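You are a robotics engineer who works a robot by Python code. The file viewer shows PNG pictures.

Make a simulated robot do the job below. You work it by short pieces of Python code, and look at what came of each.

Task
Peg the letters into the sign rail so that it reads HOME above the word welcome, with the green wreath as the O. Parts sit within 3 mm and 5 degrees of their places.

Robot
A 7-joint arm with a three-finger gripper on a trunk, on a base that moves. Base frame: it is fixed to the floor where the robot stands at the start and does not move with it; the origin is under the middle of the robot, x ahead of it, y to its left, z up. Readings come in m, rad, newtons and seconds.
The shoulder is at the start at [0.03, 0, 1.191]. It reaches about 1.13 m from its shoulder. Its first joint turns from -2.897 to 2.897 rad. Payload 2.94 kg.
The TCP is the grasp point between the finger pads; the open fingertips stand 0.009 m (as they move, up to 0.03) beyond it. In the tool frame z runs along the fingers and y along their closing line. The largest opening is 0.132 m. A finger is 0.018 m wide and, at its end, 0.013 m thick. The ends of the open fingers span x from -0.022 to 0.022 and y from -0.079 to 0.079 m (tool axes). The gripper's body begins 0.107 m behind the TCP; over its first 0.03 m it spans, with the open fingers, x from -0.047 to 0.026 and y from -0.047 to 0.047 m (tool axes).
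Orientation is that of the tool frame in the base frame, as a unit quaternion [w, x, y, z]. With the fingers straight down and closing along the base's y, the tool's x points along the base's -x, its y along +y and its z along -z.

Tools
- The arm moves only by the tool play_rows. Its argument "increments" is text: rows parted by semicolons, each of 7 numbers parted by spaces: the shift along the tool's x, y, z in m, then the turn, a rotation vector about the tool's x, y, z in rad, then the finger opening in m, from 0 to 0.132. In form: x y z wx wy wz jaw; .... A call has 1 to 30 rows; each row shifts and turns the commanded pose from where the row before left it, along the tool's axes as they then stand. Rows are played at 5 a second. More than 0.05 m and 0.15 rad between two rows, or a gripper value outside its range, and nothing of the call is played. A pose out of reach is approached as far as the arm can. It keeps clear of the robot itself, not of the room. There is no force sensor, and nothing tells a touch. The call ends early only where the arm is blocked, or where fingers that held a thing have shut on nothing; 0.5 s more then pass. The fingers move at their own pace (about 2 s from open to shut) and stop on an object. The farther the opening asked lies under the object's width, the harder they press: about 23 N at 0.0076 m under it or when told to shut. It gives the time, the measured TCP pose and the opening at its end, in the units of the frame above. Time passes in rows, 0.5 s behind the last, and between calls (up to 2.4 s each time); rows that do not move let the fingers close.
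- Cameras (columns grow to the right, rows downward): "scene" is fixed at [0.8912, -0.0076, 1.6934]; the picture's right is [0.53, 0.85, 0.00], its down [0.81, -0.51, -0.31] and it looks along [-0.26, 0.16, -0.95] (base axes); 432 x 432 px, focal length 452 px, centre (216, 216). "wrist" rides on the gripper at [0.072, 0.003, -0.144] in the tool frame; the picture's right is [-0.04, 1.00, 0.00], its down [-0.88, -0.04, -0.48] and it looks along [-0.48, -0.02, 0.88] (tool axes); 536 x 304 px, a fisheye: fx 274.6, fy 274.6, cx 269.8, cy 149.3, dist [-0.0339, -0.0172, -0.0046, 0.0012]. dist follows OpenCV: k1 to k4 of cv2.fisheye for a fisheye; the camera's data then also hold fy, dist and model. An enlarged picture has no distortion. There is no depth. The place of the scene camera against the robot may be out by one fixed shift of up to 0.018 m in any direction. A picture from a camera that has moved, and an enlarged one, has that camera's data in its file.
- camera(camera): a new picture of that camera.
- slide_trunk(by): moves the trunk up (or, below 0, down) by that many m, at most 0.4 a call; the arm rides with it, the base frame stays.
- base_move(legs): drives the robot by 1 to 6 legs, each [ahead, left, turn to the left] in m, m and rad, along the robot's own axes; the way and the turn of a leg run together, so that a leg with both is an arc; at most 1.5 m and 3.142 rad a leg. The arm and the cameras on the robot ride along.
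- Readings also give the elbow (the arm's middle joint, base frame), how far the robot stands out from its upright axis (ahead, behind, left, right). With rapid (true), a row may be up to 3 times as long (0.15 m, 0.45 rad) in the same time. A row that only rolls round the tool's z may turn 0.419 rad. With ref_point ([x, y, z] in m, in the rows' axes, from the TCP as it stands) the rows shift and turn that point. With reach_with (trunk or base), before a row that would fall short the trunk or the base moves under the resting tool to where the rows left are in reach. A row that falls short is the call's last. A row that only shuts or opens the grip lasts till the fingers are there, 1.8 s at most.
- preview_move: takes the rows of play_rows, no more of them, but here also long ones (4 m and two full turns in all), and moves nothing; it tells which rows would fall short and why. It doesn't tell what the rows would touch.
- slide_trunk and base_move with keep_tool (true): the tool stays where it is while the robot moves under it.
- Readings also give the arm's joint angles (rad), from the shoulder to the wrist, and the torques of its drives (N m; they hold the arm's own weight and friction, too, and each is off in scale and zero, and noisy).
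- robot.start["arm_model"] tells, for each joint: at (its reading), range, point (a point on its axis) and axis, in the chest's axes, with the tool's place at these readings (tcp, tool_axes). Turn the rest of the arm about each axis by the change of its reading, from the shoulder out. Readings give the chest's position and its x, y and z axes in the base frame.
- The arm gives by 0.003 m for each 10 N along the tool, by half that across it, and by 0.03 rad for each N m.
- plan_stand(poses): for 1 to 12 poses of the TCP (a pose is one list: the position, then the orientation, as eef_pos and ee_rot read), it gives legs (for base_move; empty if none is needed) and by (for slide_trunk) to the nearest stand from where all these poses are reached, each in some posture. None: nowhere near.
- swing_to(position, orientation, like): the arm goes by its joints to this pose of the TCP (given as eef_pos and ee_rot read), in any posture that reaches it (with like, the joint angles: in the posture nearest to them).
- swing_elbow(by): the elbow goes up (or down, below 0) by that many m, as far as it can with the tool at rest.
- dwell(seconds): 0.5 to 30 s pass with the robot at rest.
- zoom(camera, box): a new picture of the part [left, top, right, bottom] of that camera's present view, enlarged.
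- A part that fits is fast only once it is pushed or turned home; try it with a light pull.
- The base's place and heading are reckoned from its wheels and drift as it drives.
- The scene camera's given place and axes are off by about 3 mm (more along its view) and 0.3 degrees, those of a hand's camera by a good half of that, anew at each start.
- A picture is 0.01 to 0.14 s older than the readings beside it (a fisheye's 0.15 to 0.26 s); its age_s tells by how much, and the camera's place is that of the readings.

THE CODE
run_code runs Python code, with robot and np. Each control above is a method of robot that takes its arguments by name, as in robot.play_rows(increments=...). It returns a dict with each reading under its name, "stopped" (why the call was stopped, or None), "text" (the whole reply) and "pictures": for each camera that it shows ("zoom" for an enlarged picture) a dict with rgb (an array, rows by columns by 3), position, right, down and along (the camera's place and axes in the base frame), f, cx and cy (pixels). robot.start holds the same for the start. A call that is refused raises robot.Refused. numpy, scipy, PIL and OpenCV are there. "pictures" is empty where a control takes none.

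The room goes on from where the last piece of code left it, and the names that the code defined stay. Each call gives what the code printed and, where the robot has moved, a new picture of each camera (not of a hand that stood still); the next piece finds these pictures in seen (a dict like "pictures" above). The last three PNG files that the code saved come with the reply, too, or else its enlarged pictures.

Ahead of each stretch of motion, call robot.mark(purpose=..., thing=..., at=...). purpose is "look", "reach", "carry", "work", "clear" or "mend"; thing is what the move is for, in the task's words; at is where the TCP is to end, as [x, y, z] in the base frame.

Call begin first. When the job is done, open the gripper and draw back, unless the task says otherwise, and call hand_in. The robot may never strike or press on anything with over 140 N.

Request:
begin()

```text
The code runs in /workdir/runs/start0.
time: 0.0
eef_pos: [0.4914, -0.0786, 1.0611]
ee_rot: [-0.002, 0.0, 1.0, 0.0]
opening: 0.1319
joint angles: [0.169, 0.026, 0.44, 1.892, 0.0, 0.78, -0.171]
joint torques: [-0.37, -25.35, -26.05, -8.91, -0.18, 0.15, -0.11]
elbow: [0.1734, -0.023, 1.595]
trunk travel left (down, up): [-0.254, 0.286]
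robot x, y, heading: [0.0021, 0.0014, 0.004]
stands out: [0.55, 0.27, 0.293, 0.27]
chest position: [0.0048, 0.001, 1.1898]
chest axes: [[1.0, 0.0, -0.0036], [0.0, 1.0, -0.0004], [0.0036, 0.0004, 1.0]]
at 0 s; pictures: scene, wrist
```

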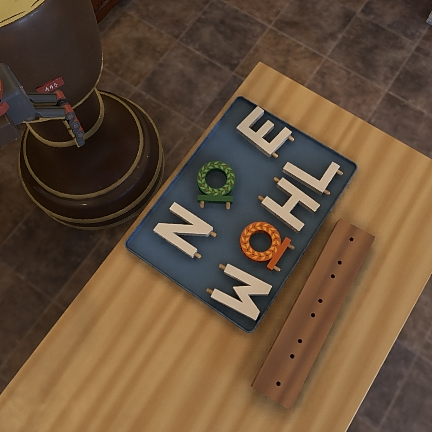

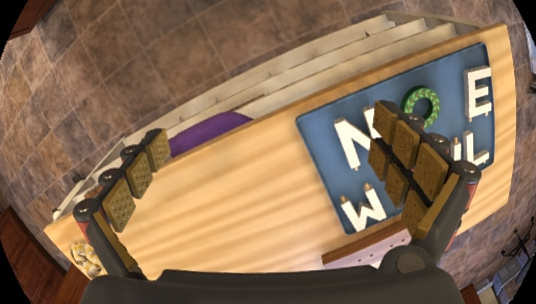

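```python
import pprint
s=robot.start
for k,v in s.items():
    if k!='pictures': print(k, v)
for c,p in s['pictures'].items():
    print(c,{k:v for k,v in p.items() if k!='rgb'})
from PIL import Image
def sv(p,n):
    Image.fromarray(np.asarray(p['rgb']).astype(np.uint8)).save(n)
r=robot.zoom(camera='scene',box=[110,80,390,420]); print(r['text']); z=r['pictures']['zoom']; print({k:v for k,v in z.items() if k!='rgb'}, z['rgb'].shape)
sv(z,'a.png')
```

```text
stopped None
text time: 0.0
eef_pos: [0.4914, -0.0786, 1.0611]
ee_rot: [-0.002, 0.0, 1.0, 0.0]
opening: 0.1319
joint angles: [0.169, 0.026, 0.44, 1.892, 0.0, 0.78, -0.171]
joint torques: [-0.37, -25.35, -26.05, -8.91, -0.18, 0.15, -0.11]
elbow: [0.1734, -0.023, 1.595]
trunk travel left (down, up): [-0.254, 0.286]
robot x, y, heading: [0.0021, 0.0014, 0.004]
stands out: [0.55, 0.27, 0.293, 0.27]
chest position: [0.0048, 0.001, 1.1898]
chest axes: [[1.0, 0.0, -0.0036], [0.0, 1.0, -0.0004], [0.0036, 0.0004, 1.0]]
time 0.0
eef_pos [0.4914, -0.0786, 1.0611]
ee_rot [-0.002, 0.0, 1.0, 0.0]
opening 0.1319
joint angles [0.169, 0.026, 0.44, 1.892, 0.0, 0.78, -0.171]
joint torques [-0.37, -25.35, -26.05, -8.91, -0.18, 0.15, -0.11]
elbow [0.1734, -0.023, 1.595]
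trunk travel left (down, up) [-0.254, 0.286]
robot x, y, heading [0.0021, 0.0014, 0.004]
stands out [0.55, 0.27, 0.293, 0.27]
chest position [0.0048, 0.001, 1.1898]
chest axes [[1.0, 0.0, -0.0036], [0.0, 1.0, -0.0004], [0.0036, 0.0004, 1.0]]
arm_model {'at': [0.16982, 0.0267, 0.44052, 1.89246, 0.00052, 0.77929, -0.17034], 'range': [[-2.86234, 2.86234], [-1.46608, 2.05949], [-0.45379, 1.65806], [0.03491, 2.56563], [-2.86234, 2.86234], [-2.00713, 2.00713], [-3.00197, 3.00197]], 'point': [[0.0263, -0.0004, -0.1768], [0.0257, -0.0005, 0.0012], [0.0308, -0.0016, 0.2247], [0.166, -0.025, 0.4061], [0.287, -0.0457, 0.3421], [0.4827, -0.0791, 0.1436], [0.4831, -0.079, 0.0736]], 'axis': [[0.0036, 0.0004, -1.0], [0.1691, 0.9856, 0.001], [0.1691, 0.9856, 0.001], [0.1691, 0.9856, 0.001], [0.6971, -0.1188, -0.7071], [0.1694, 0.9855, 0.0014], [0.0062, 0.0004, -1.0]], 'slides': [False, False, False, False, False, False, False], 'tcp': [0.4844, -0.079, -0.1244], 'tool_axes': [[-1.0, -0.0001, -0.0062], [-0.0001, 1.0, 0.0004], [0.0062, 0.0004, -1.0]]}
scene {'position': array([ 0.8912, -0.0076,  1.6934]), 'right': array([0.5322, 0.8466, 0.    ]), 'down': array([ 0.8057, -0.5065, -0.3071]), 'along': array([-0.26  ,  0.1635, -0.9517]), 'f': 451.9, 'cx': 216.0, 'cy': 216.0, 'age_s': 0.037}
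wrist {'position': array([ 0.4195, -0.0739,  1.2053]), 'right': array([ 4.360e-02,  9.991e-01, -4.000e-04]), 'down': array([ 0.8795, -0.0381,  0.4743]), 'along': array([ 0.4739, -0.0211, -0.8804]), 'f': 274.6, 'cx': 269.8, 'cy': 149.3, 'fy': 274.6, 'dist': array([-0.0339, -0.0172, -0.0046,  0.0012]), 'model': 'fisheye', 'age_s': 0.19}
1.27 times; it has an f, cx and cy of its own
{'position': array([ 0.8912, -0.0076,  1.6934]), 'right': array([0.5322, 0.8466, 0.    ]), 'down': array([ 0.8057, -0.5065, -0.3071]), 'along': array([-0.26  ,  0.1635, -0.9517]), 'f': 574.2, 'cx': 172.8, 'cy': 172.8, 'age_s': 0.037} (432, 432, 3)
at 0 s; pictures: a.png
```

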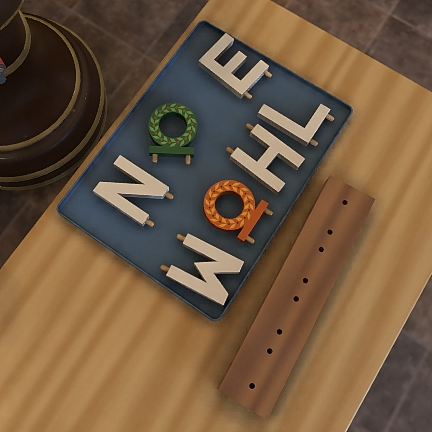

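```python
Z={}
def zm(name,cam,box,scale=2):
    r=robot.zoom(camera=cam,box=box); z=r['pictures']['zoom']; Z[name]=z
    im=Image.fromarray(z['rgb']); im=im.resize((im.width*scale,im.height*scale),Image.BICUBIC); im.save(name+'.png')
    print(name,r['text'],z['f'],z['cx'],z['cy'],z['rgb'].shape)
    return z
zm('sE','scene',[225,95,305,175]); zm('sH','scene',[250,160,330,240]); zm('sO','scene',[178,148,250,220])
```

```text
sE 5.40 times; it has an f, cx and cy of its own 2440.5 -48.6 653.4 (432, 432, 3)
sH 5.40 times; it has an f, cx and cy of its own 2440.5 -183.6 302.4 (432, 432, 3)
sO 6.00 times; it has an f, cx and cy of its own 2711.7 228.0 408.0 (432, 432, 3)
at 0 s; pictures: sE.png, sH.png, sO.png
```

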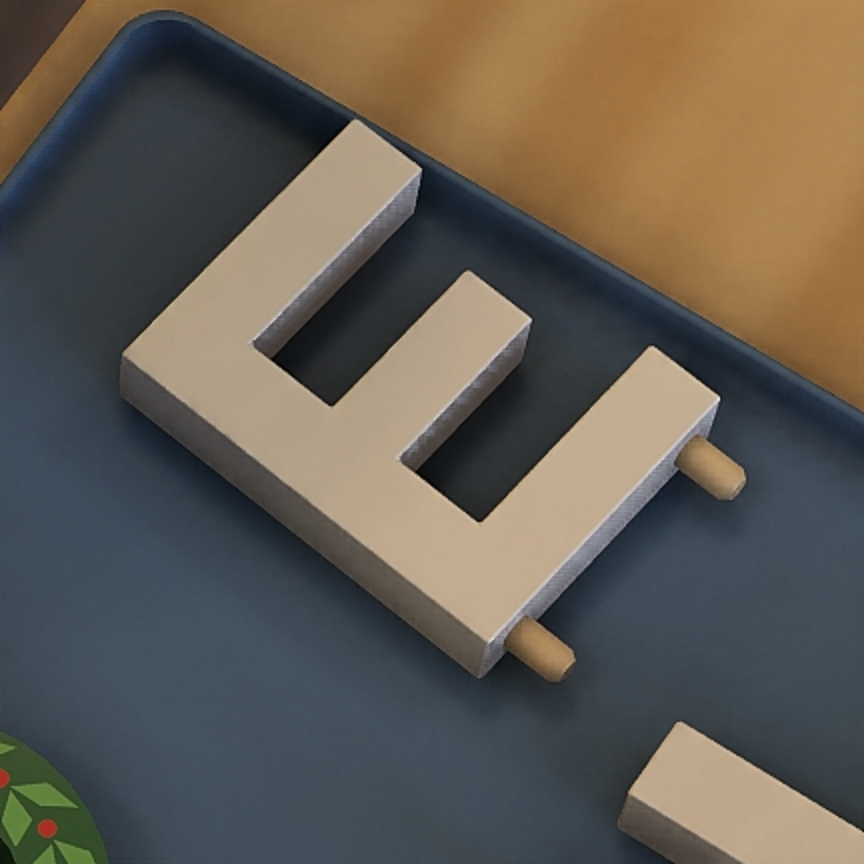

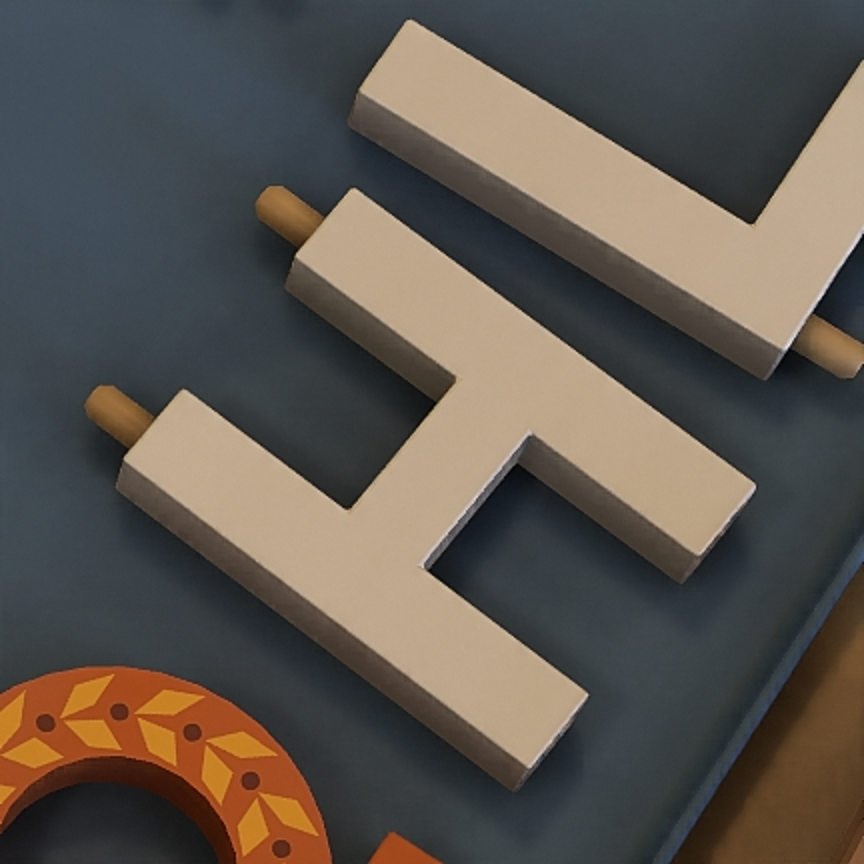

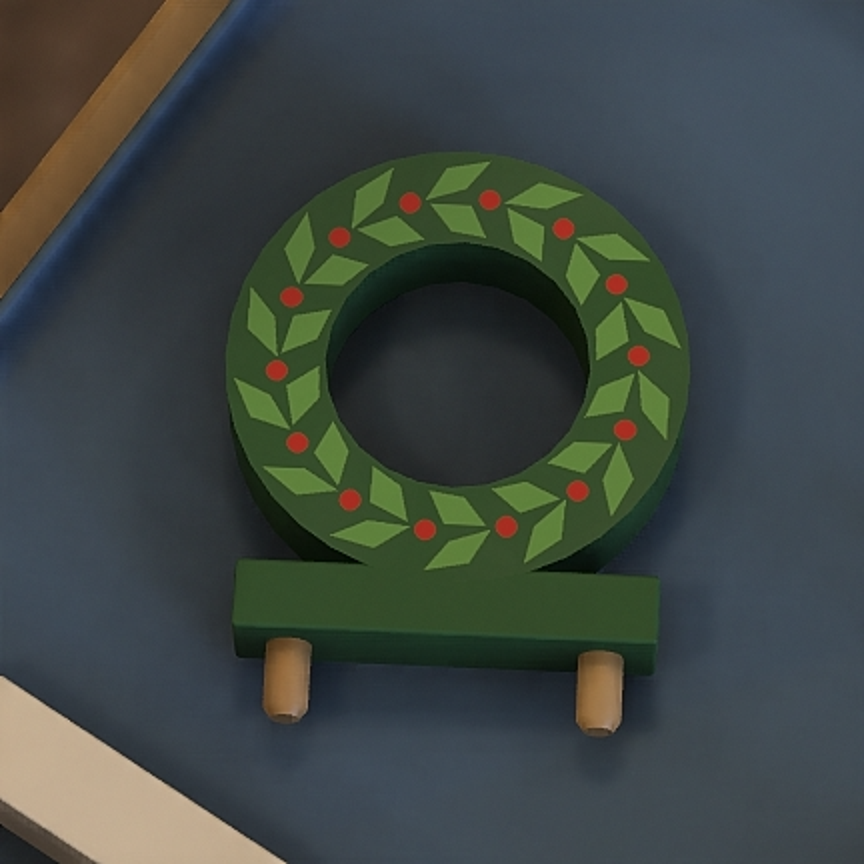

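```python
zm('sM','scene',[198,250,278,330]); zm('sR1','scene',[290,215,390,315]); zm('sR2','scene',[240,310,340,410])
```

```text
sM 5.40 times; it has an f, cx and cy of its own 2440.5 97.2 -183.6 (432, 432, 3)
sR1 4.32 times; it has an f, cx and cy of its own 1952.4 -319.7 4.3 (432, 432, 3)
sR2 4.32 times; it has an f, cx and cy of its own 1952.4 -103.7 -406.1 (432, 432, 3)
at 0 s; pictures: sM.png, sR1.png, sR2.png
```

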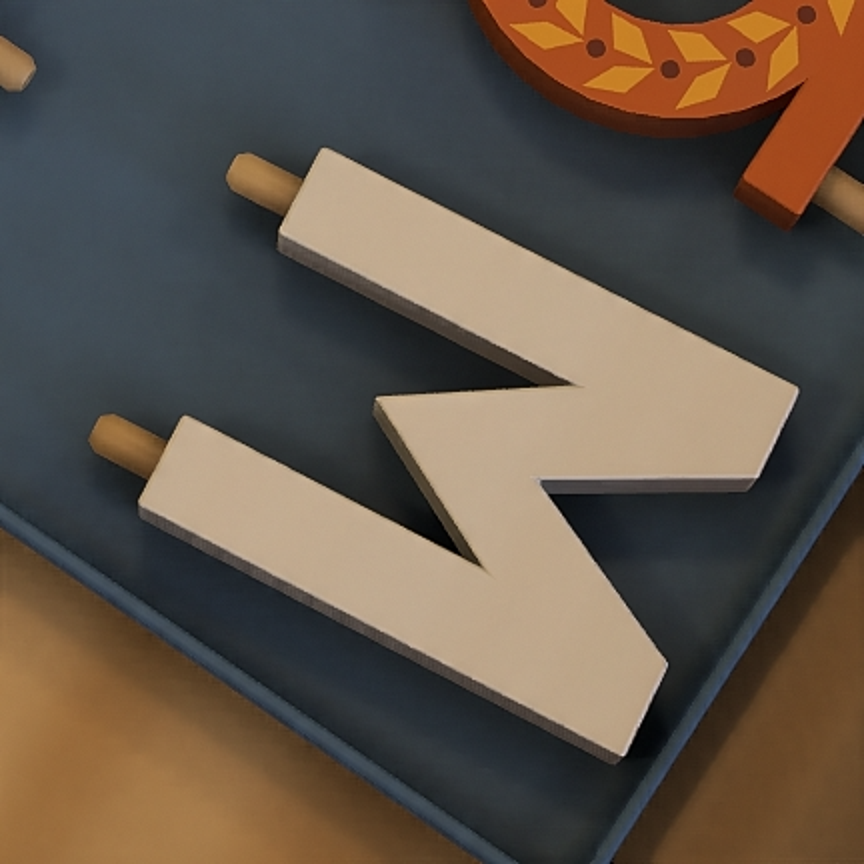

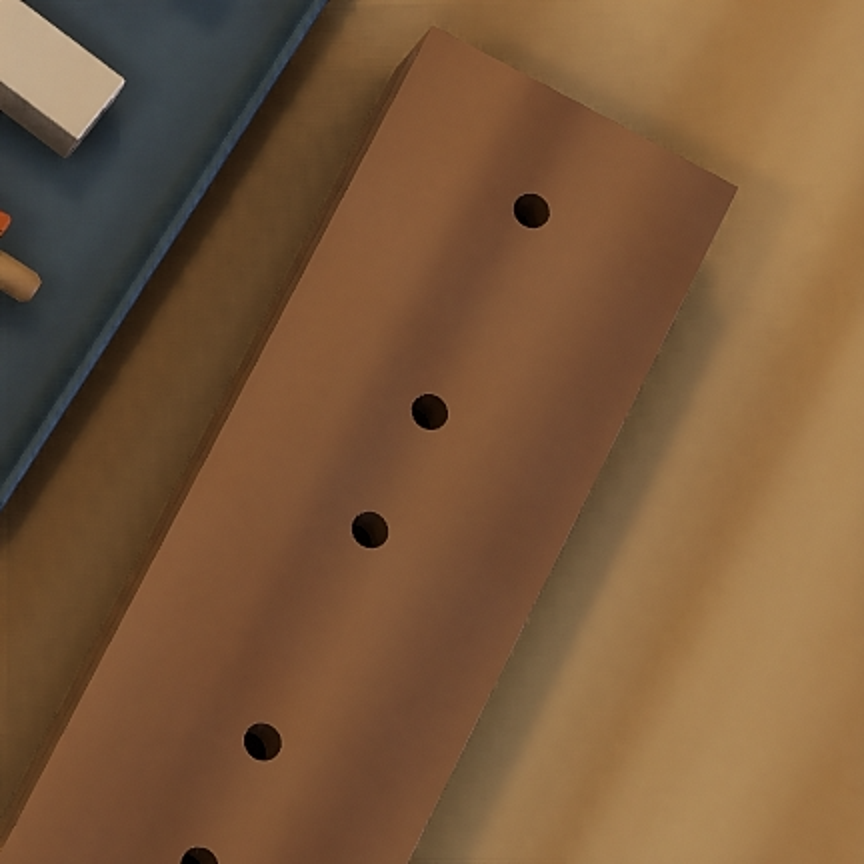

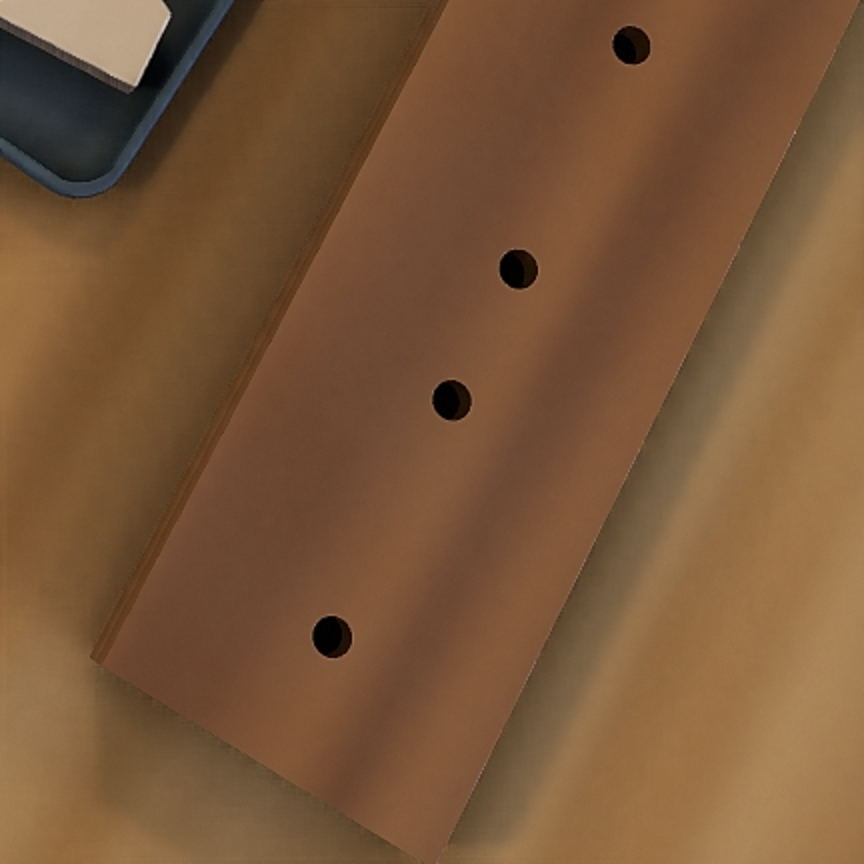

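```python
zm('w1','wrist',[300,170,430,290]); zm('w2','wrist',[380,40,520,180]); zm('w3','wrist',[280,80,420,250])
```

```text
w1 2.94 times; it has an f, cx and cy of its own 808.4 -89.7 -37.6 (536, 536, 3)
w2 1.60 times; it has an f, cx and cy of its own 439.7 -189.0 387.5 (536, 536, 3)
w3 2.65 times; it has an f, cx and cy of its own 727.8 14.0 213.7 (536, 536, 3)
at 0 s; pictures: w1.png, w2.png, w3.png
```

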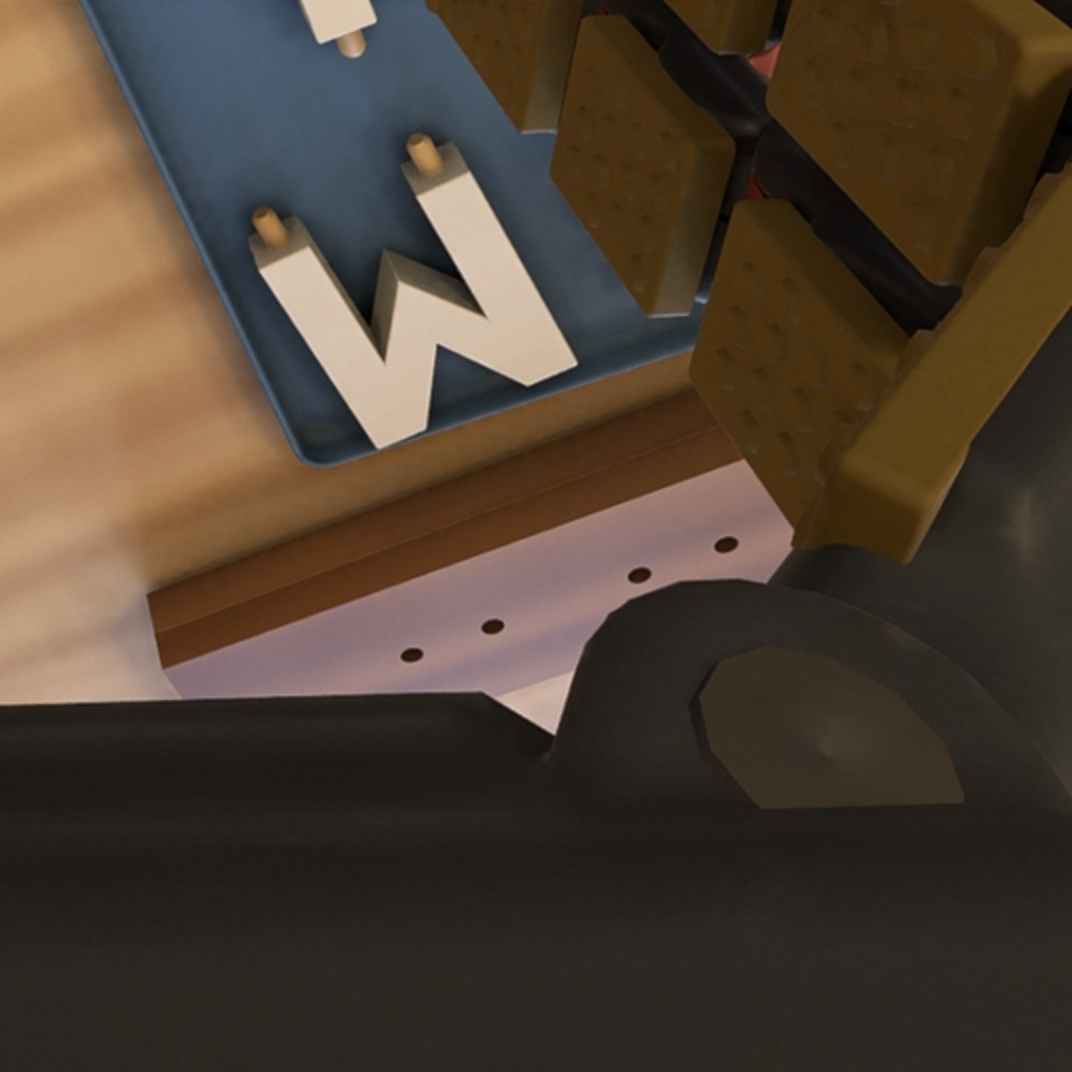

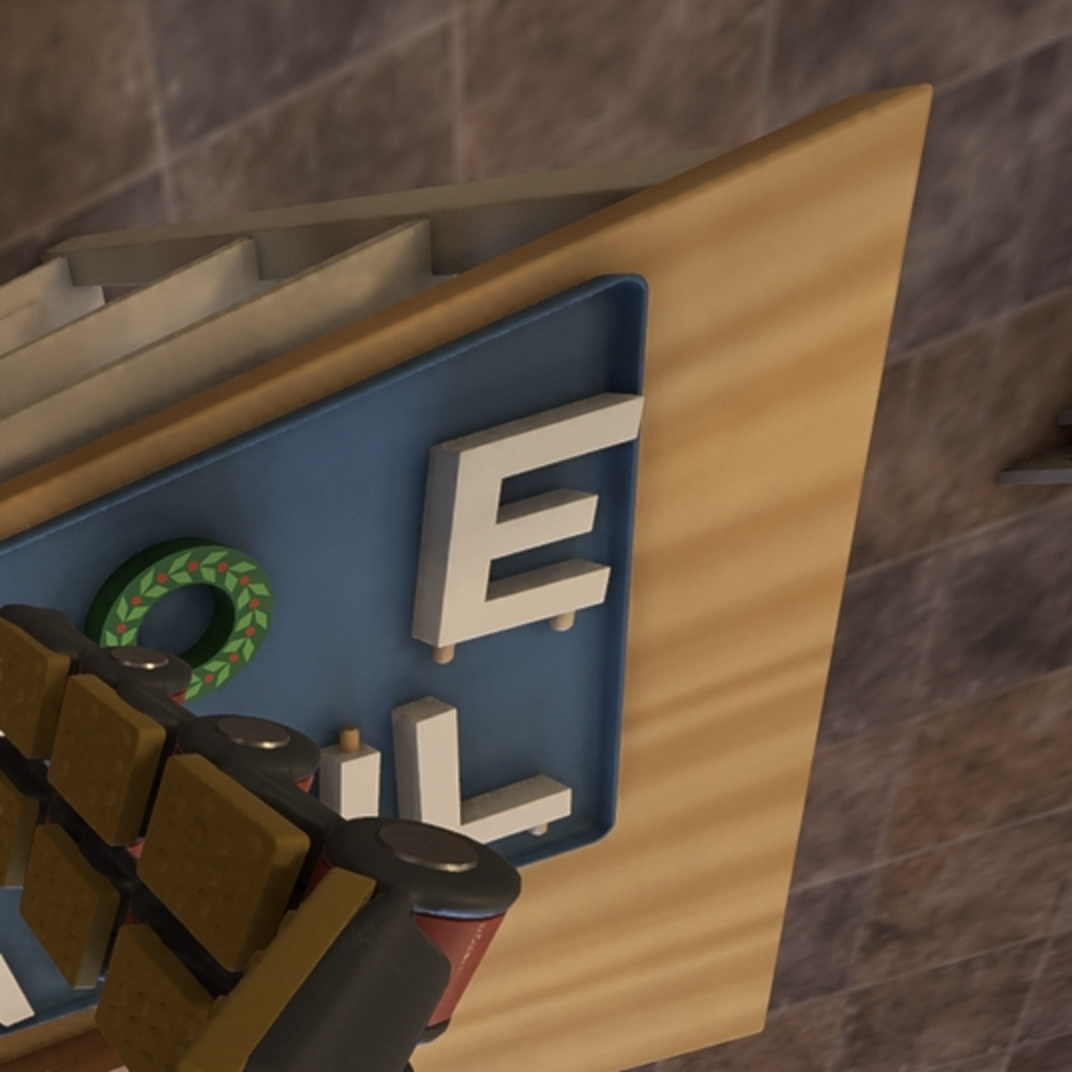

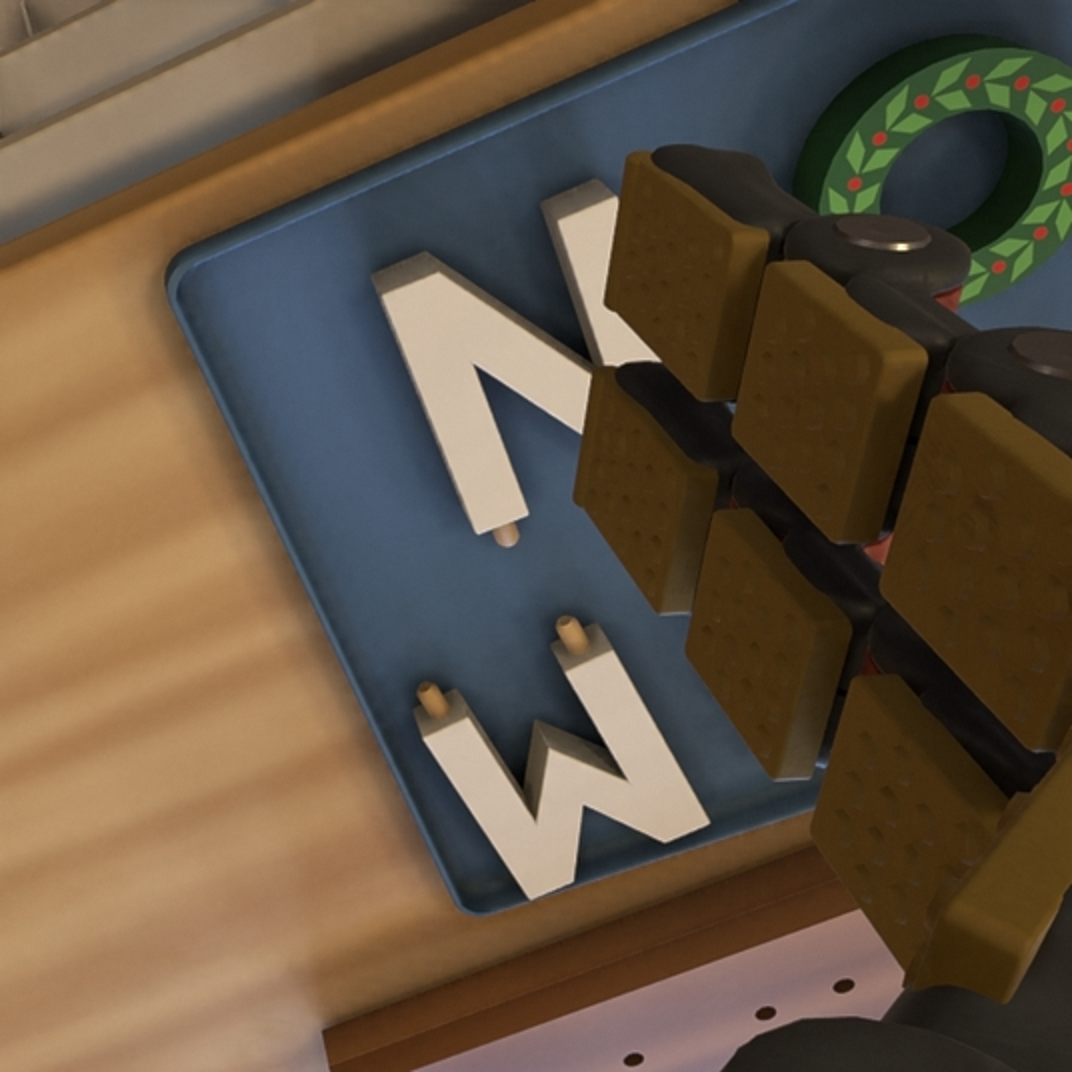

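```python
np.set_printoptions(precision=4,suppress=True,linewidth=160)
from scipy.spatial.transform import Rotation as Rot, Slerp
from scipy.optimize import least_squares
import cv2
def ray(z,u,v,s=2):
    # u,v in pixels of picture upscaled by s (continuous coordinates, edge origin)
    d=z['along']+z['right']*((u/s-z['cx'])/z['f'])+z['down']*((v/s-z['cy'])/z['f'])
    return np.array(z['position']),d/np.linalg.norm(d)
def tri(rs):
    A=np.zeros((3,3));b=np.zeros(3)
    for o,d in rs:
        M=np.eye(3)-np.outer(d,d);A+=M;b+=M@o
    p=np.linalg.solve(A,b)
    return p,[ (np.eye(3)-np.outer(d,d))@(o-p) for o,d in rs][0]*2
def onz(z,u,v,h,s=2,sh=np.zeros(3)):
    o,d=ray(z,u,v,s);o=o+sh;return o+d*(h-o[2])/d[2]
pairs=[('sM',(799,387),'w1',(578,364)),('sM',(757,477),'w1',(529,386)),('sM',(667,663),'w1',(426,430)),('sM',(624,757),'w1',(379,449)),('sM',(139,503),'w1',(260,270)),('sM',(325,148),'w1',(470,171)),('sM',(540,479),'w1',(437,344)),
('sE',(123,354),'w2',(461,452)),('sE',(356,119),'w2',(644,397)),('sE',(489,642),'w2',(439,646)),('sE',(719,398),'w2',(605,602)),
('sR2',(452,400),'w1',(412,655)),('sR2',(518,269),'w1',(492,626)),('sR2',(631,45),'w1',(639,575)),('sR1',(262,741),'w1',(726,544)),('sR2',(104,664),'w1',(163,668)),('sR2',(91,657),'w1',(147,595))]
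for a,pa,b,pb in pairs:
    print(a,*tri([ray(Z[a],*pa),ray(Z[b],*pb)]))
zm('sR3','scene',[300,280,372,352]); zm('sG','scene',[0,55,110,165]);zm('wL','wrist',[60,100,220,290])
```

```text
sM [0.8274 0.1667 0.7874] [ 0.0014 -0.0037 -0.0008]
sM [0.8369 0.1511 0.7875] [ 0.0016 -0.0045 -0.0009]
sM [0.8563 0.1182 0.7875] [ 0.0014 -0.0046 -0.0007]
sM [0.866  0.1028 0.7865] [ 0.0015 -0.0054 -0.0007]
sM [0.7803 0.0526 0.7884] [ 0.0015 -0.006  -0.0006]
sM [0.7425 0.1168 0.7883] [ 0.0016 -0.0045 -0.0009]
sM [0.816  0.1168 0.7876] [ 0.0013 -0.0042 -0.0007]
sE [0.4945 0.2955 0.7936] [-0.0002  0.0002  0.0002]
sE [0.4746 0.3667 0.7931] [-0.0013  0.0012  0.0011]
sE [0.5877 0.3241 0.7907] [ 0.0002 -0.0002 -0.0001]
sE [0.5678 0.3947 0.7917] [-0.0003  0.0003  0.0003]
sR2 [0.9587 0.1222 0.8004] [ 0.0014 -0.005  -0.0006]
sR2 [0.9439 0.1501 0.8003] [ 0.0014 -0.0043 -0.0007]
sR2 [0.9178 0.1992 0.8008] [ 0.0013 -0.0035 -0.0008]
sR1 [0.9029 0.2274 0.8008] [ 0.0012 -0.003  -0.0008]
sR2 [0.9635 0.0288 0.7996] [ 0.0012 -0.0065 -0.0001]
sR2 [0.9634 0.0284 0.7667] [ 0.0012 -0.0067 -0.0001]
sR3 6.00 times; it has an f, cx and cy of its own 2711.7 -504.0 -384.0 (432, 432, 3)
sG 3.93 times; it has an f, cx and cy of its own 1774.9 848.3 632.3 (432, 432, 3)
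wL 1.86 times; it has an f, cx and cy of its own 510.7 623.4 122.5 (536, 536, 3)
at 0 s; pictures: sR3.png, sG.png, wL.png
```

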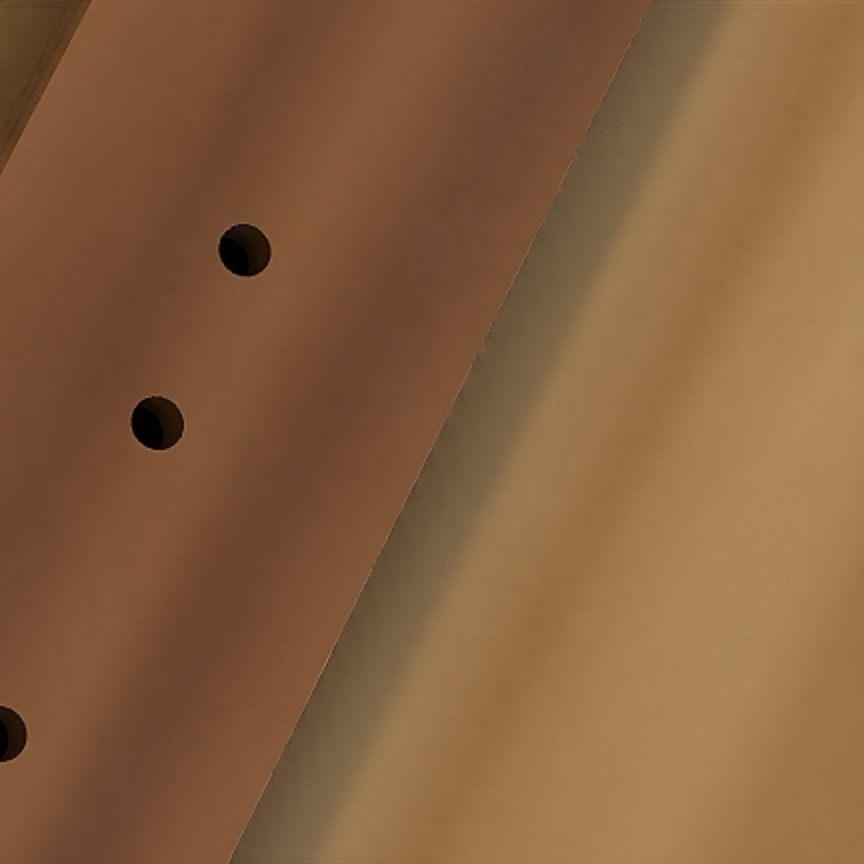

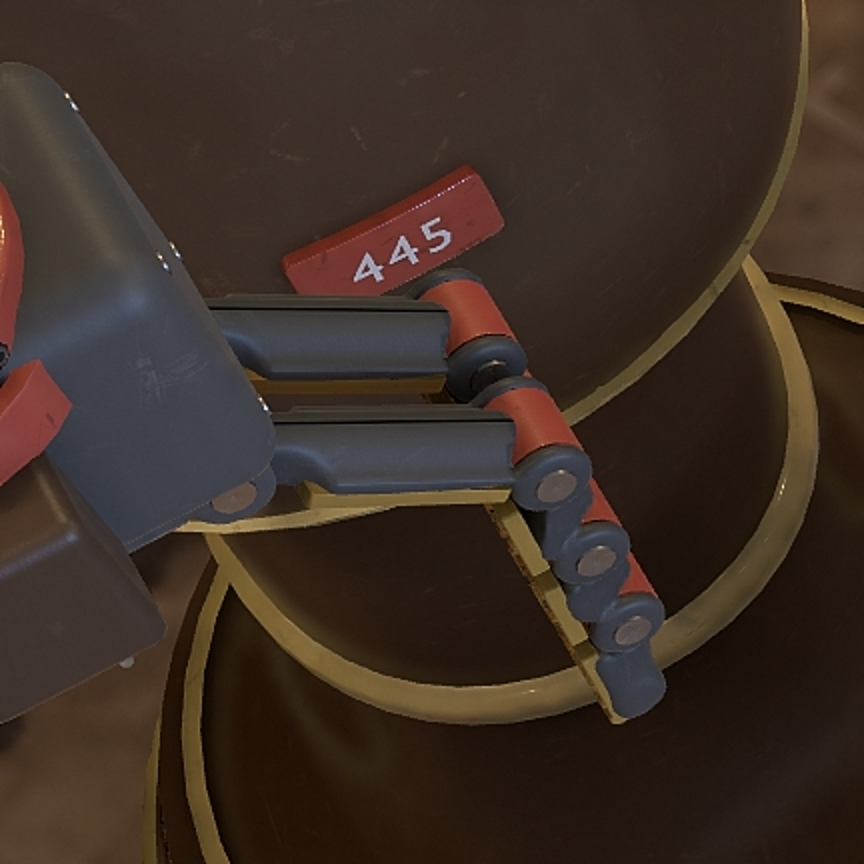

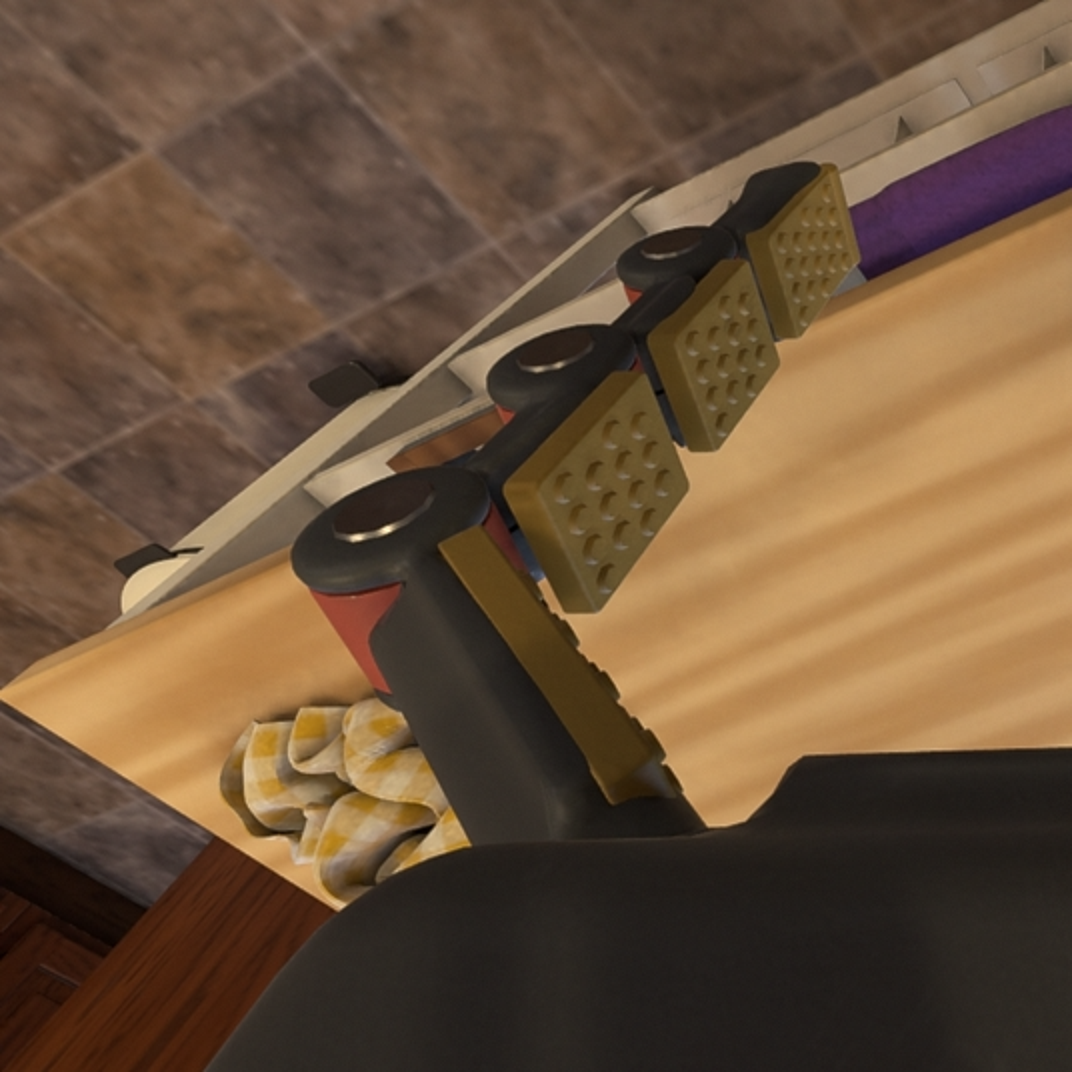

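```python
def res(sh):
    out=[]
    zs=[]
    for a,pa,b,pb in pairs:
        o,d=ray(Z[a],*pa)
        p,e=tri([(o+sh,d),ray(Z[b],*pb)]); out+=list(e/0.001)
        if a in('sM','sE'): zs.append(p[2])
    zs=np.array(zs); out+=list((zs-zs.mean())/0.001)
    return out+list(sh/0.01)
f=least_squares(res,np.zeros(3)); SH=f.x; print(SH)
for a,pa,b,pb in pairs:
    o,d=ray(Z[a],*pa); print(a,*tri([(o+SH,d),ray(Z[b],*pb)]))
S0=robot.start['pictures']['scene'];W0=robot.start['pictures']['wrist']
def proj(z,P,sh=np.zeros(3)):
    P=np.atleast_2d(P)-(z['position']+sh)
    x=P@z['right'];y=P@z['down'];w=P@z['along']
    if z.get('model')=='fisheye':
        r=np.hypot(x,y);th=np.arctan2(r,w);k=z['dist']
        td=th*(1+k[0]*th**2+k[1]*th**4+k[2]*th**6+k[3]*th**8)
        td=np.where(th>1.35,10,td)
        return np.stack([z['cx']+z['f']*td*x/np.maximum(r,1e-9),z['cy']+z['f']*td*y/np.maximum(r,1e-9)],-1)
    return np.stack([z['cx']+z['f']*x/w,z['cy']+z['f']*y/w],-1)
def topview(z,h,xr,yr,ppm,sh=np.zeros(3),grid=0.1):
    xs=np.arange(xr[1],xr[0],-1/ppm);ys=np.arange(yr[1],yr[0],-1/ppm)
    X,Y=np.meshgrid(xs,ys,indexing='ij');P=np.stack([X,Y,X*0+h],-1).reshape(-1,3)
    uv=(proj(z,P,sh)-0.5).reshape(len(xs),len(ys),2).astype(np.float32)
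    im=cv2.remap(np.ascontiguousarray(z['rgb']),uv[...,0],uv[...,1],cv2.INTER_CUBIC)
    if grid:
      for x in np.arange(np.ceil(xr[0]/grid)*grid,xr[1],grid):
        for y in np.arange(np.ceil(yr[0]/grid)*grid,yr[1],grid):
            cv2.circle(im,(int((yr[1]-y)*ppm),int((xr[1]-x)*ppm)),2,(255,255,0),-1)
        cv2.putText(im,'%.1f'%x,(0,int((xr[1]-x)*ppm)),0,0.4,(0,255,255))
      for y in np.arange(np.ceil(yr[0]/grid)*grid,yr[1],grid): cv2.putText(im,'%.1f'%y,(int((yr[1]-y)*ppm),12),0,0.4,(0,255,255))
    return im
Image.fromarray(topview(S0,0.77,(0,1.3),(-0.5,0.9),700,SH)).save('a.png')
Image.fromarray(topview(S0,0.0,(-0.8,1.8),(-1,1.8),350,SH,0.2)).save('b.png')
Image.fromarray(topview(W0,0.0,(-0.8,2.6),(-2.4,2.8),200,grid=0.2)).save('c.png')
```

```text
[ 0.0043  0.0077 -0.0067]
sM [0.8325 0.1722 0.7818] [-0.0001  0.0002  0.0001]
sM [0.8421 0.1565 0.782 ] [ 0.0001 -0.0002 -0.    ]
sM [0.8614 0.1233 0.7823] [-0.0001  0.0003  0.    ]
sM [0.871  0.1077 0.7814] [ 0.0001 -0.0003 -0.    ]
sM [0.7854 0.0575 0.782 ] [ 0.0001 -0.0004 -0.    ]
sM [0.7476 0.1224 0.7812] [ 0.0001 -0.0003 -0.0001]
sM [0.8212 0.122  0.7818] [-0.0002  0.0005  0.0001]
sE [0.4967 0.305  0.7826] [ 0.0002 -0.0002 -0.0001]
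sE [0.4765 0.3766 0.7829] [-0.0002  0.0002  0.0001]
sE [0.5913 0.3326 0.7819] [ 0.0002 -0.0002 -0.0001]
sE [0.5711 0.4037 0.7833] [ 0.0003 -0.0003 -0.0003]
sR2 [0.9635 0.1269 0.7966] [-0.0001  0.0002  0.    ]
sR2 [0.9488 0.155  0.7963] [-0.0001  0.0004  0.0001]
sR2 [0.9228 0.2043 0.7967] [-0.0002  0.0004  0.0001]
sR1 [0.9079 0.2327 0.7965] [-0.0002  0.0004  0.0001]
sR2 [0.9681 0.0331 0.7957] [-0.      0.0001  0.    ]
sR2 [0.9681 0.0328 0.7625] [ 0.     -0.0001 -0.    ]
at 0 s; pictures: a.png, b.png, c.png
```

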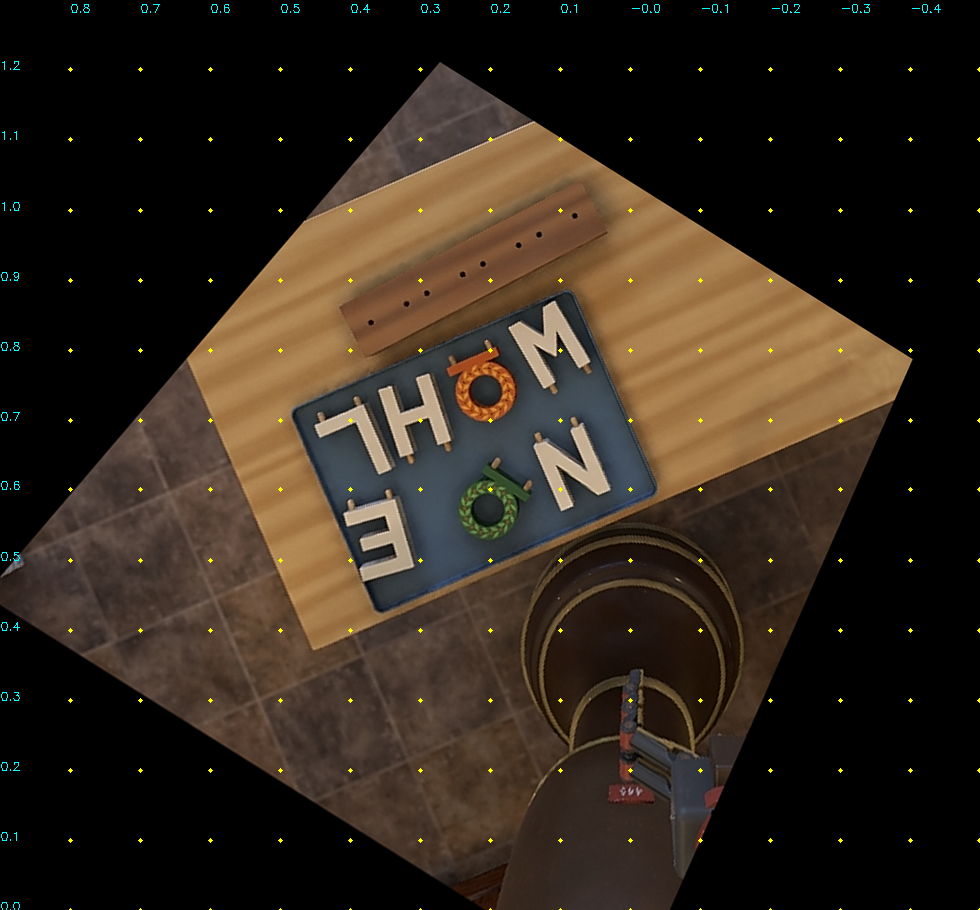

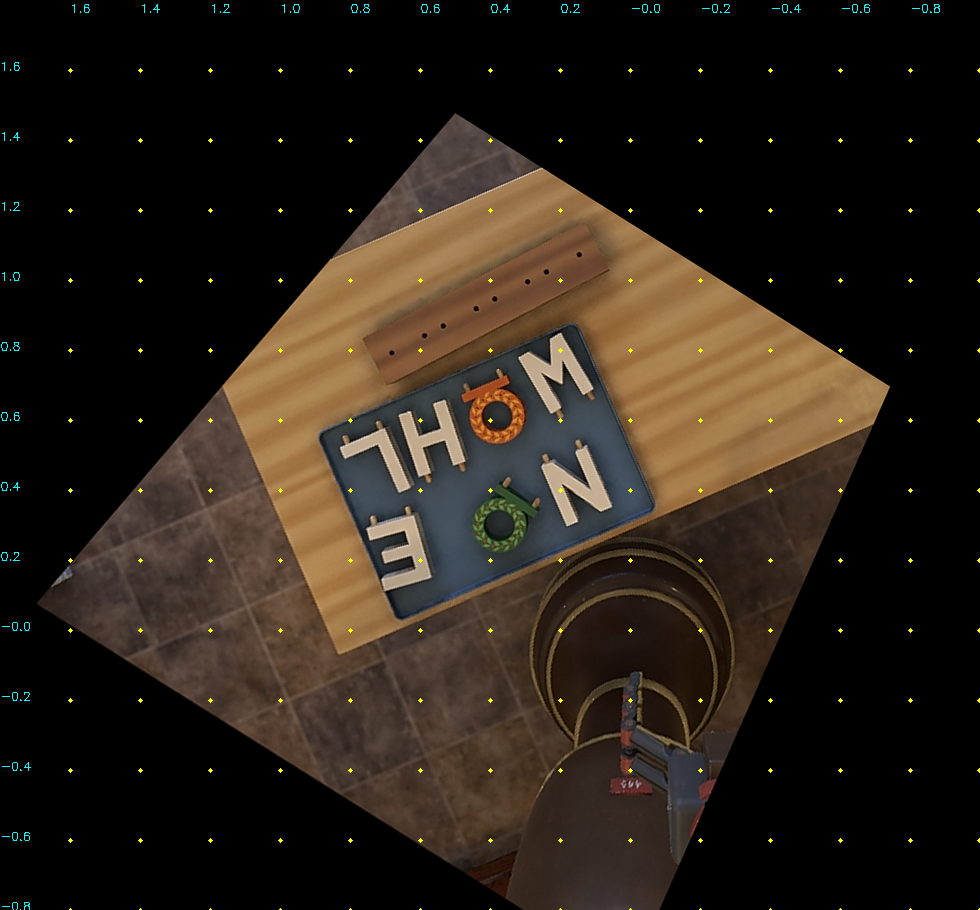

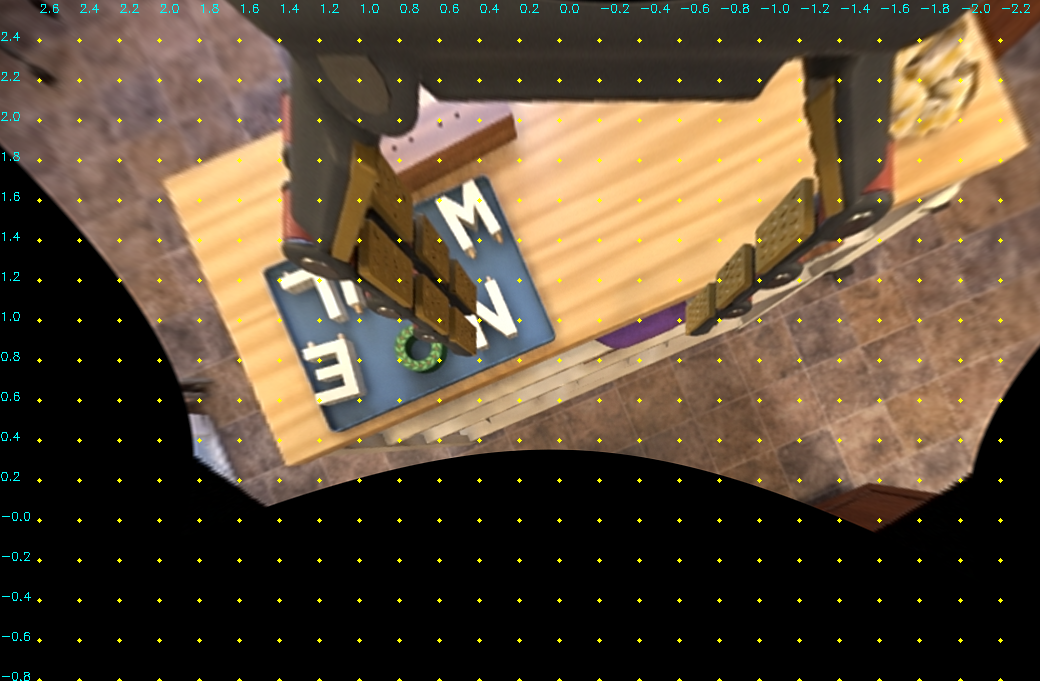

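```python
zm('wr1','wrist',[456,180,536,304],1); zm('wr2','wrist',[446,0,536,130],1); zm('sfl','scene',[100,0,432,200])
```

```text
wr1 0.97 times; it has an f, cx and cy of its own 267.1 -36.9 -36.9 (536, 536, 3)
wr2 0.95 times; it has an f, cx and cy of its own 260.1 -22.1 557.7 (536, 536, 3)
sfl 1.30 times; it has an f, cx and cy of its own 588.1 150.9 281.1 (432, 432, 3)
at 0 s; pictures: wr1.png, wr2.png, sfl.png
```

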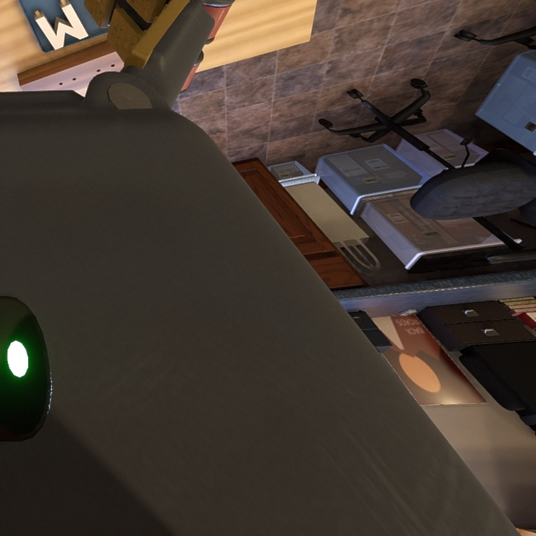

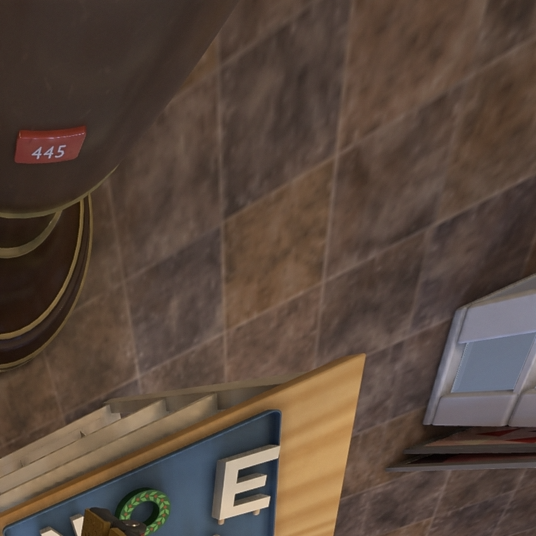

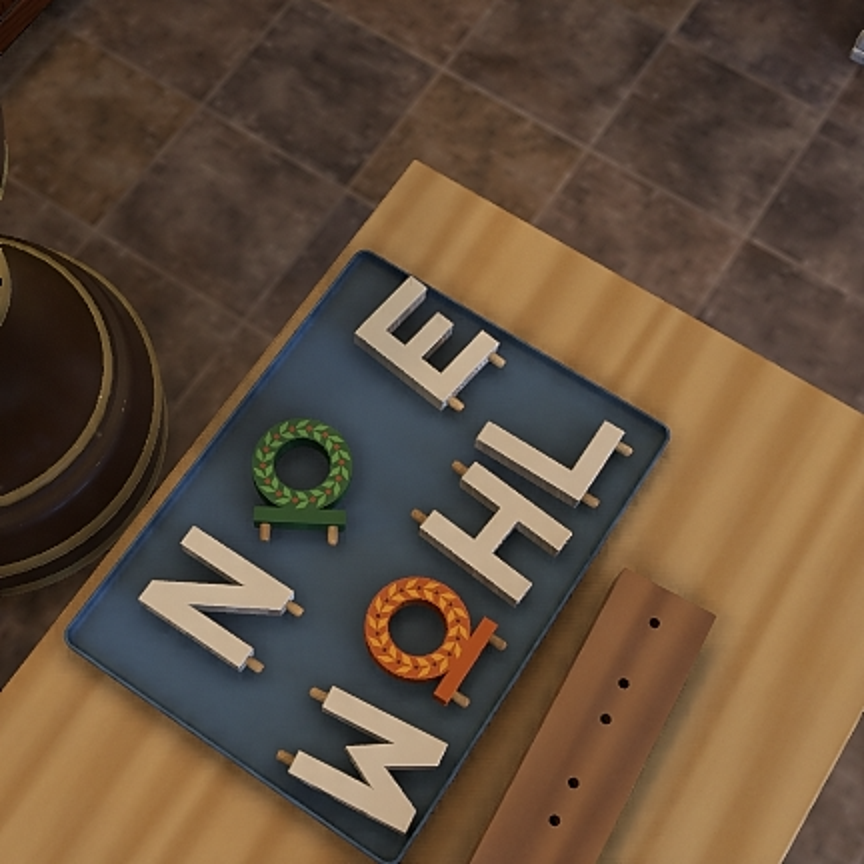

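```python
xr=(-0.8,2.6);yr=(-0.6,3.0);ppm=280
ims=[topview(Z['wr2'],0,xr,yr,ppm,grid=0),topview(Z['wr1'],0,xr,yr,ppm,grid=0),topview(W0,0,xr,yr,ppm,grid=0.2)]
im=ims[2].copy()
for k in ims[:2]:
    m=k.sum(-1)>30; m[:16]=False; m[:,:30]=False; im[m]=k[m]
ZT=0.762
c1=onz(Z['w2'],932,87,ZT);c2=onz(Z['w2'],763,1031,ZT);c3=onz(Z['wL'],0,693,ZT);print(c1,c2,c3)
nT=(c2-c1)/np.linalg.norm(c2-c1);tT=np.array([-nT[1],nT[0],0]);print(np.degrees(np.arctan2(nT[1],nT[0])),[(c@nT,c@tT) for c in(c1,c2,c3)])
def px(p): return (int((yr[1]-p[1])*ppm),int((xr[1]-p[0])*ppm))
for a,b in((c1,c2),(c1,c3),(c2,c2+c3-c1)): cv2.line(im,px(a),px(b),(255,0,0),2)
for p in ([0,0],0.15*nT+0.6*tT,1.0*nT+0.58*tT): cv2.circle(im,px(p),int(.27*ppm),(0,255,0),2)
Image.fromarray(im).save('a.png')
for nm,p in (('panel floor',onz(Z['w2'],45,252,0)),('box',onz(Z['wr2'],425,425,0,1)),('box2',onz(Z['wr2'],457,308,0,1)),('board',onz(Z['wr2'],388,469,0,1)),('chair',onz(Z['wr1'],415,80,0,1)),('chair',onz(Z['wr1'],352,92,0,1)),('chair2',onz(Z['wr1'],458,33,0,1)),('cab',onz(Z['sfl'],55,5,0,2))): print(nm,p,p@nT,p@tT)
```

```text
[0.3667 0.4561 0.762 ] [0.8888 0.6805 0.762 ] [ 0.9516 -0.9035  0.762 ]
23.249685560863995 [(np.float64(0.516940054394792), np.float64(0.2743498160573303)), (np.float64(1.085278224254212), np.float64(0.27434981605733033)), (np.float64(0.5176548251148856), np.float64(-1.2057724870000865))]
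panel floor [0.3903 0.4259 0.    ] 0.5267104711036014 0.23726841282915234
box [0.527  1.7675 0.    ] 1.1818635234660528 1.4159256768803332
box2 [0.1579 1.5998 0.    ] 0.7765204338828208 1.407537948138236
board [0.7    1.7375 0.    ] 1.3290644707710382 1.3200945887552913
chair [2.0885 2.8836 0.    ] 3.0571570484349104 1.8250212588770633
chair [2.1973 2.5419 0.    ] 3.0222591776213497 1.46814945603592
chair2 [1.6691 2.8241 0.    ] 2.6483337450880717 1.9358544477739907
cab [-0.6912  0.4667  0.    ] -0.45081878441560097 0.7016138356980702
at 0 s; pictures: a.png
```

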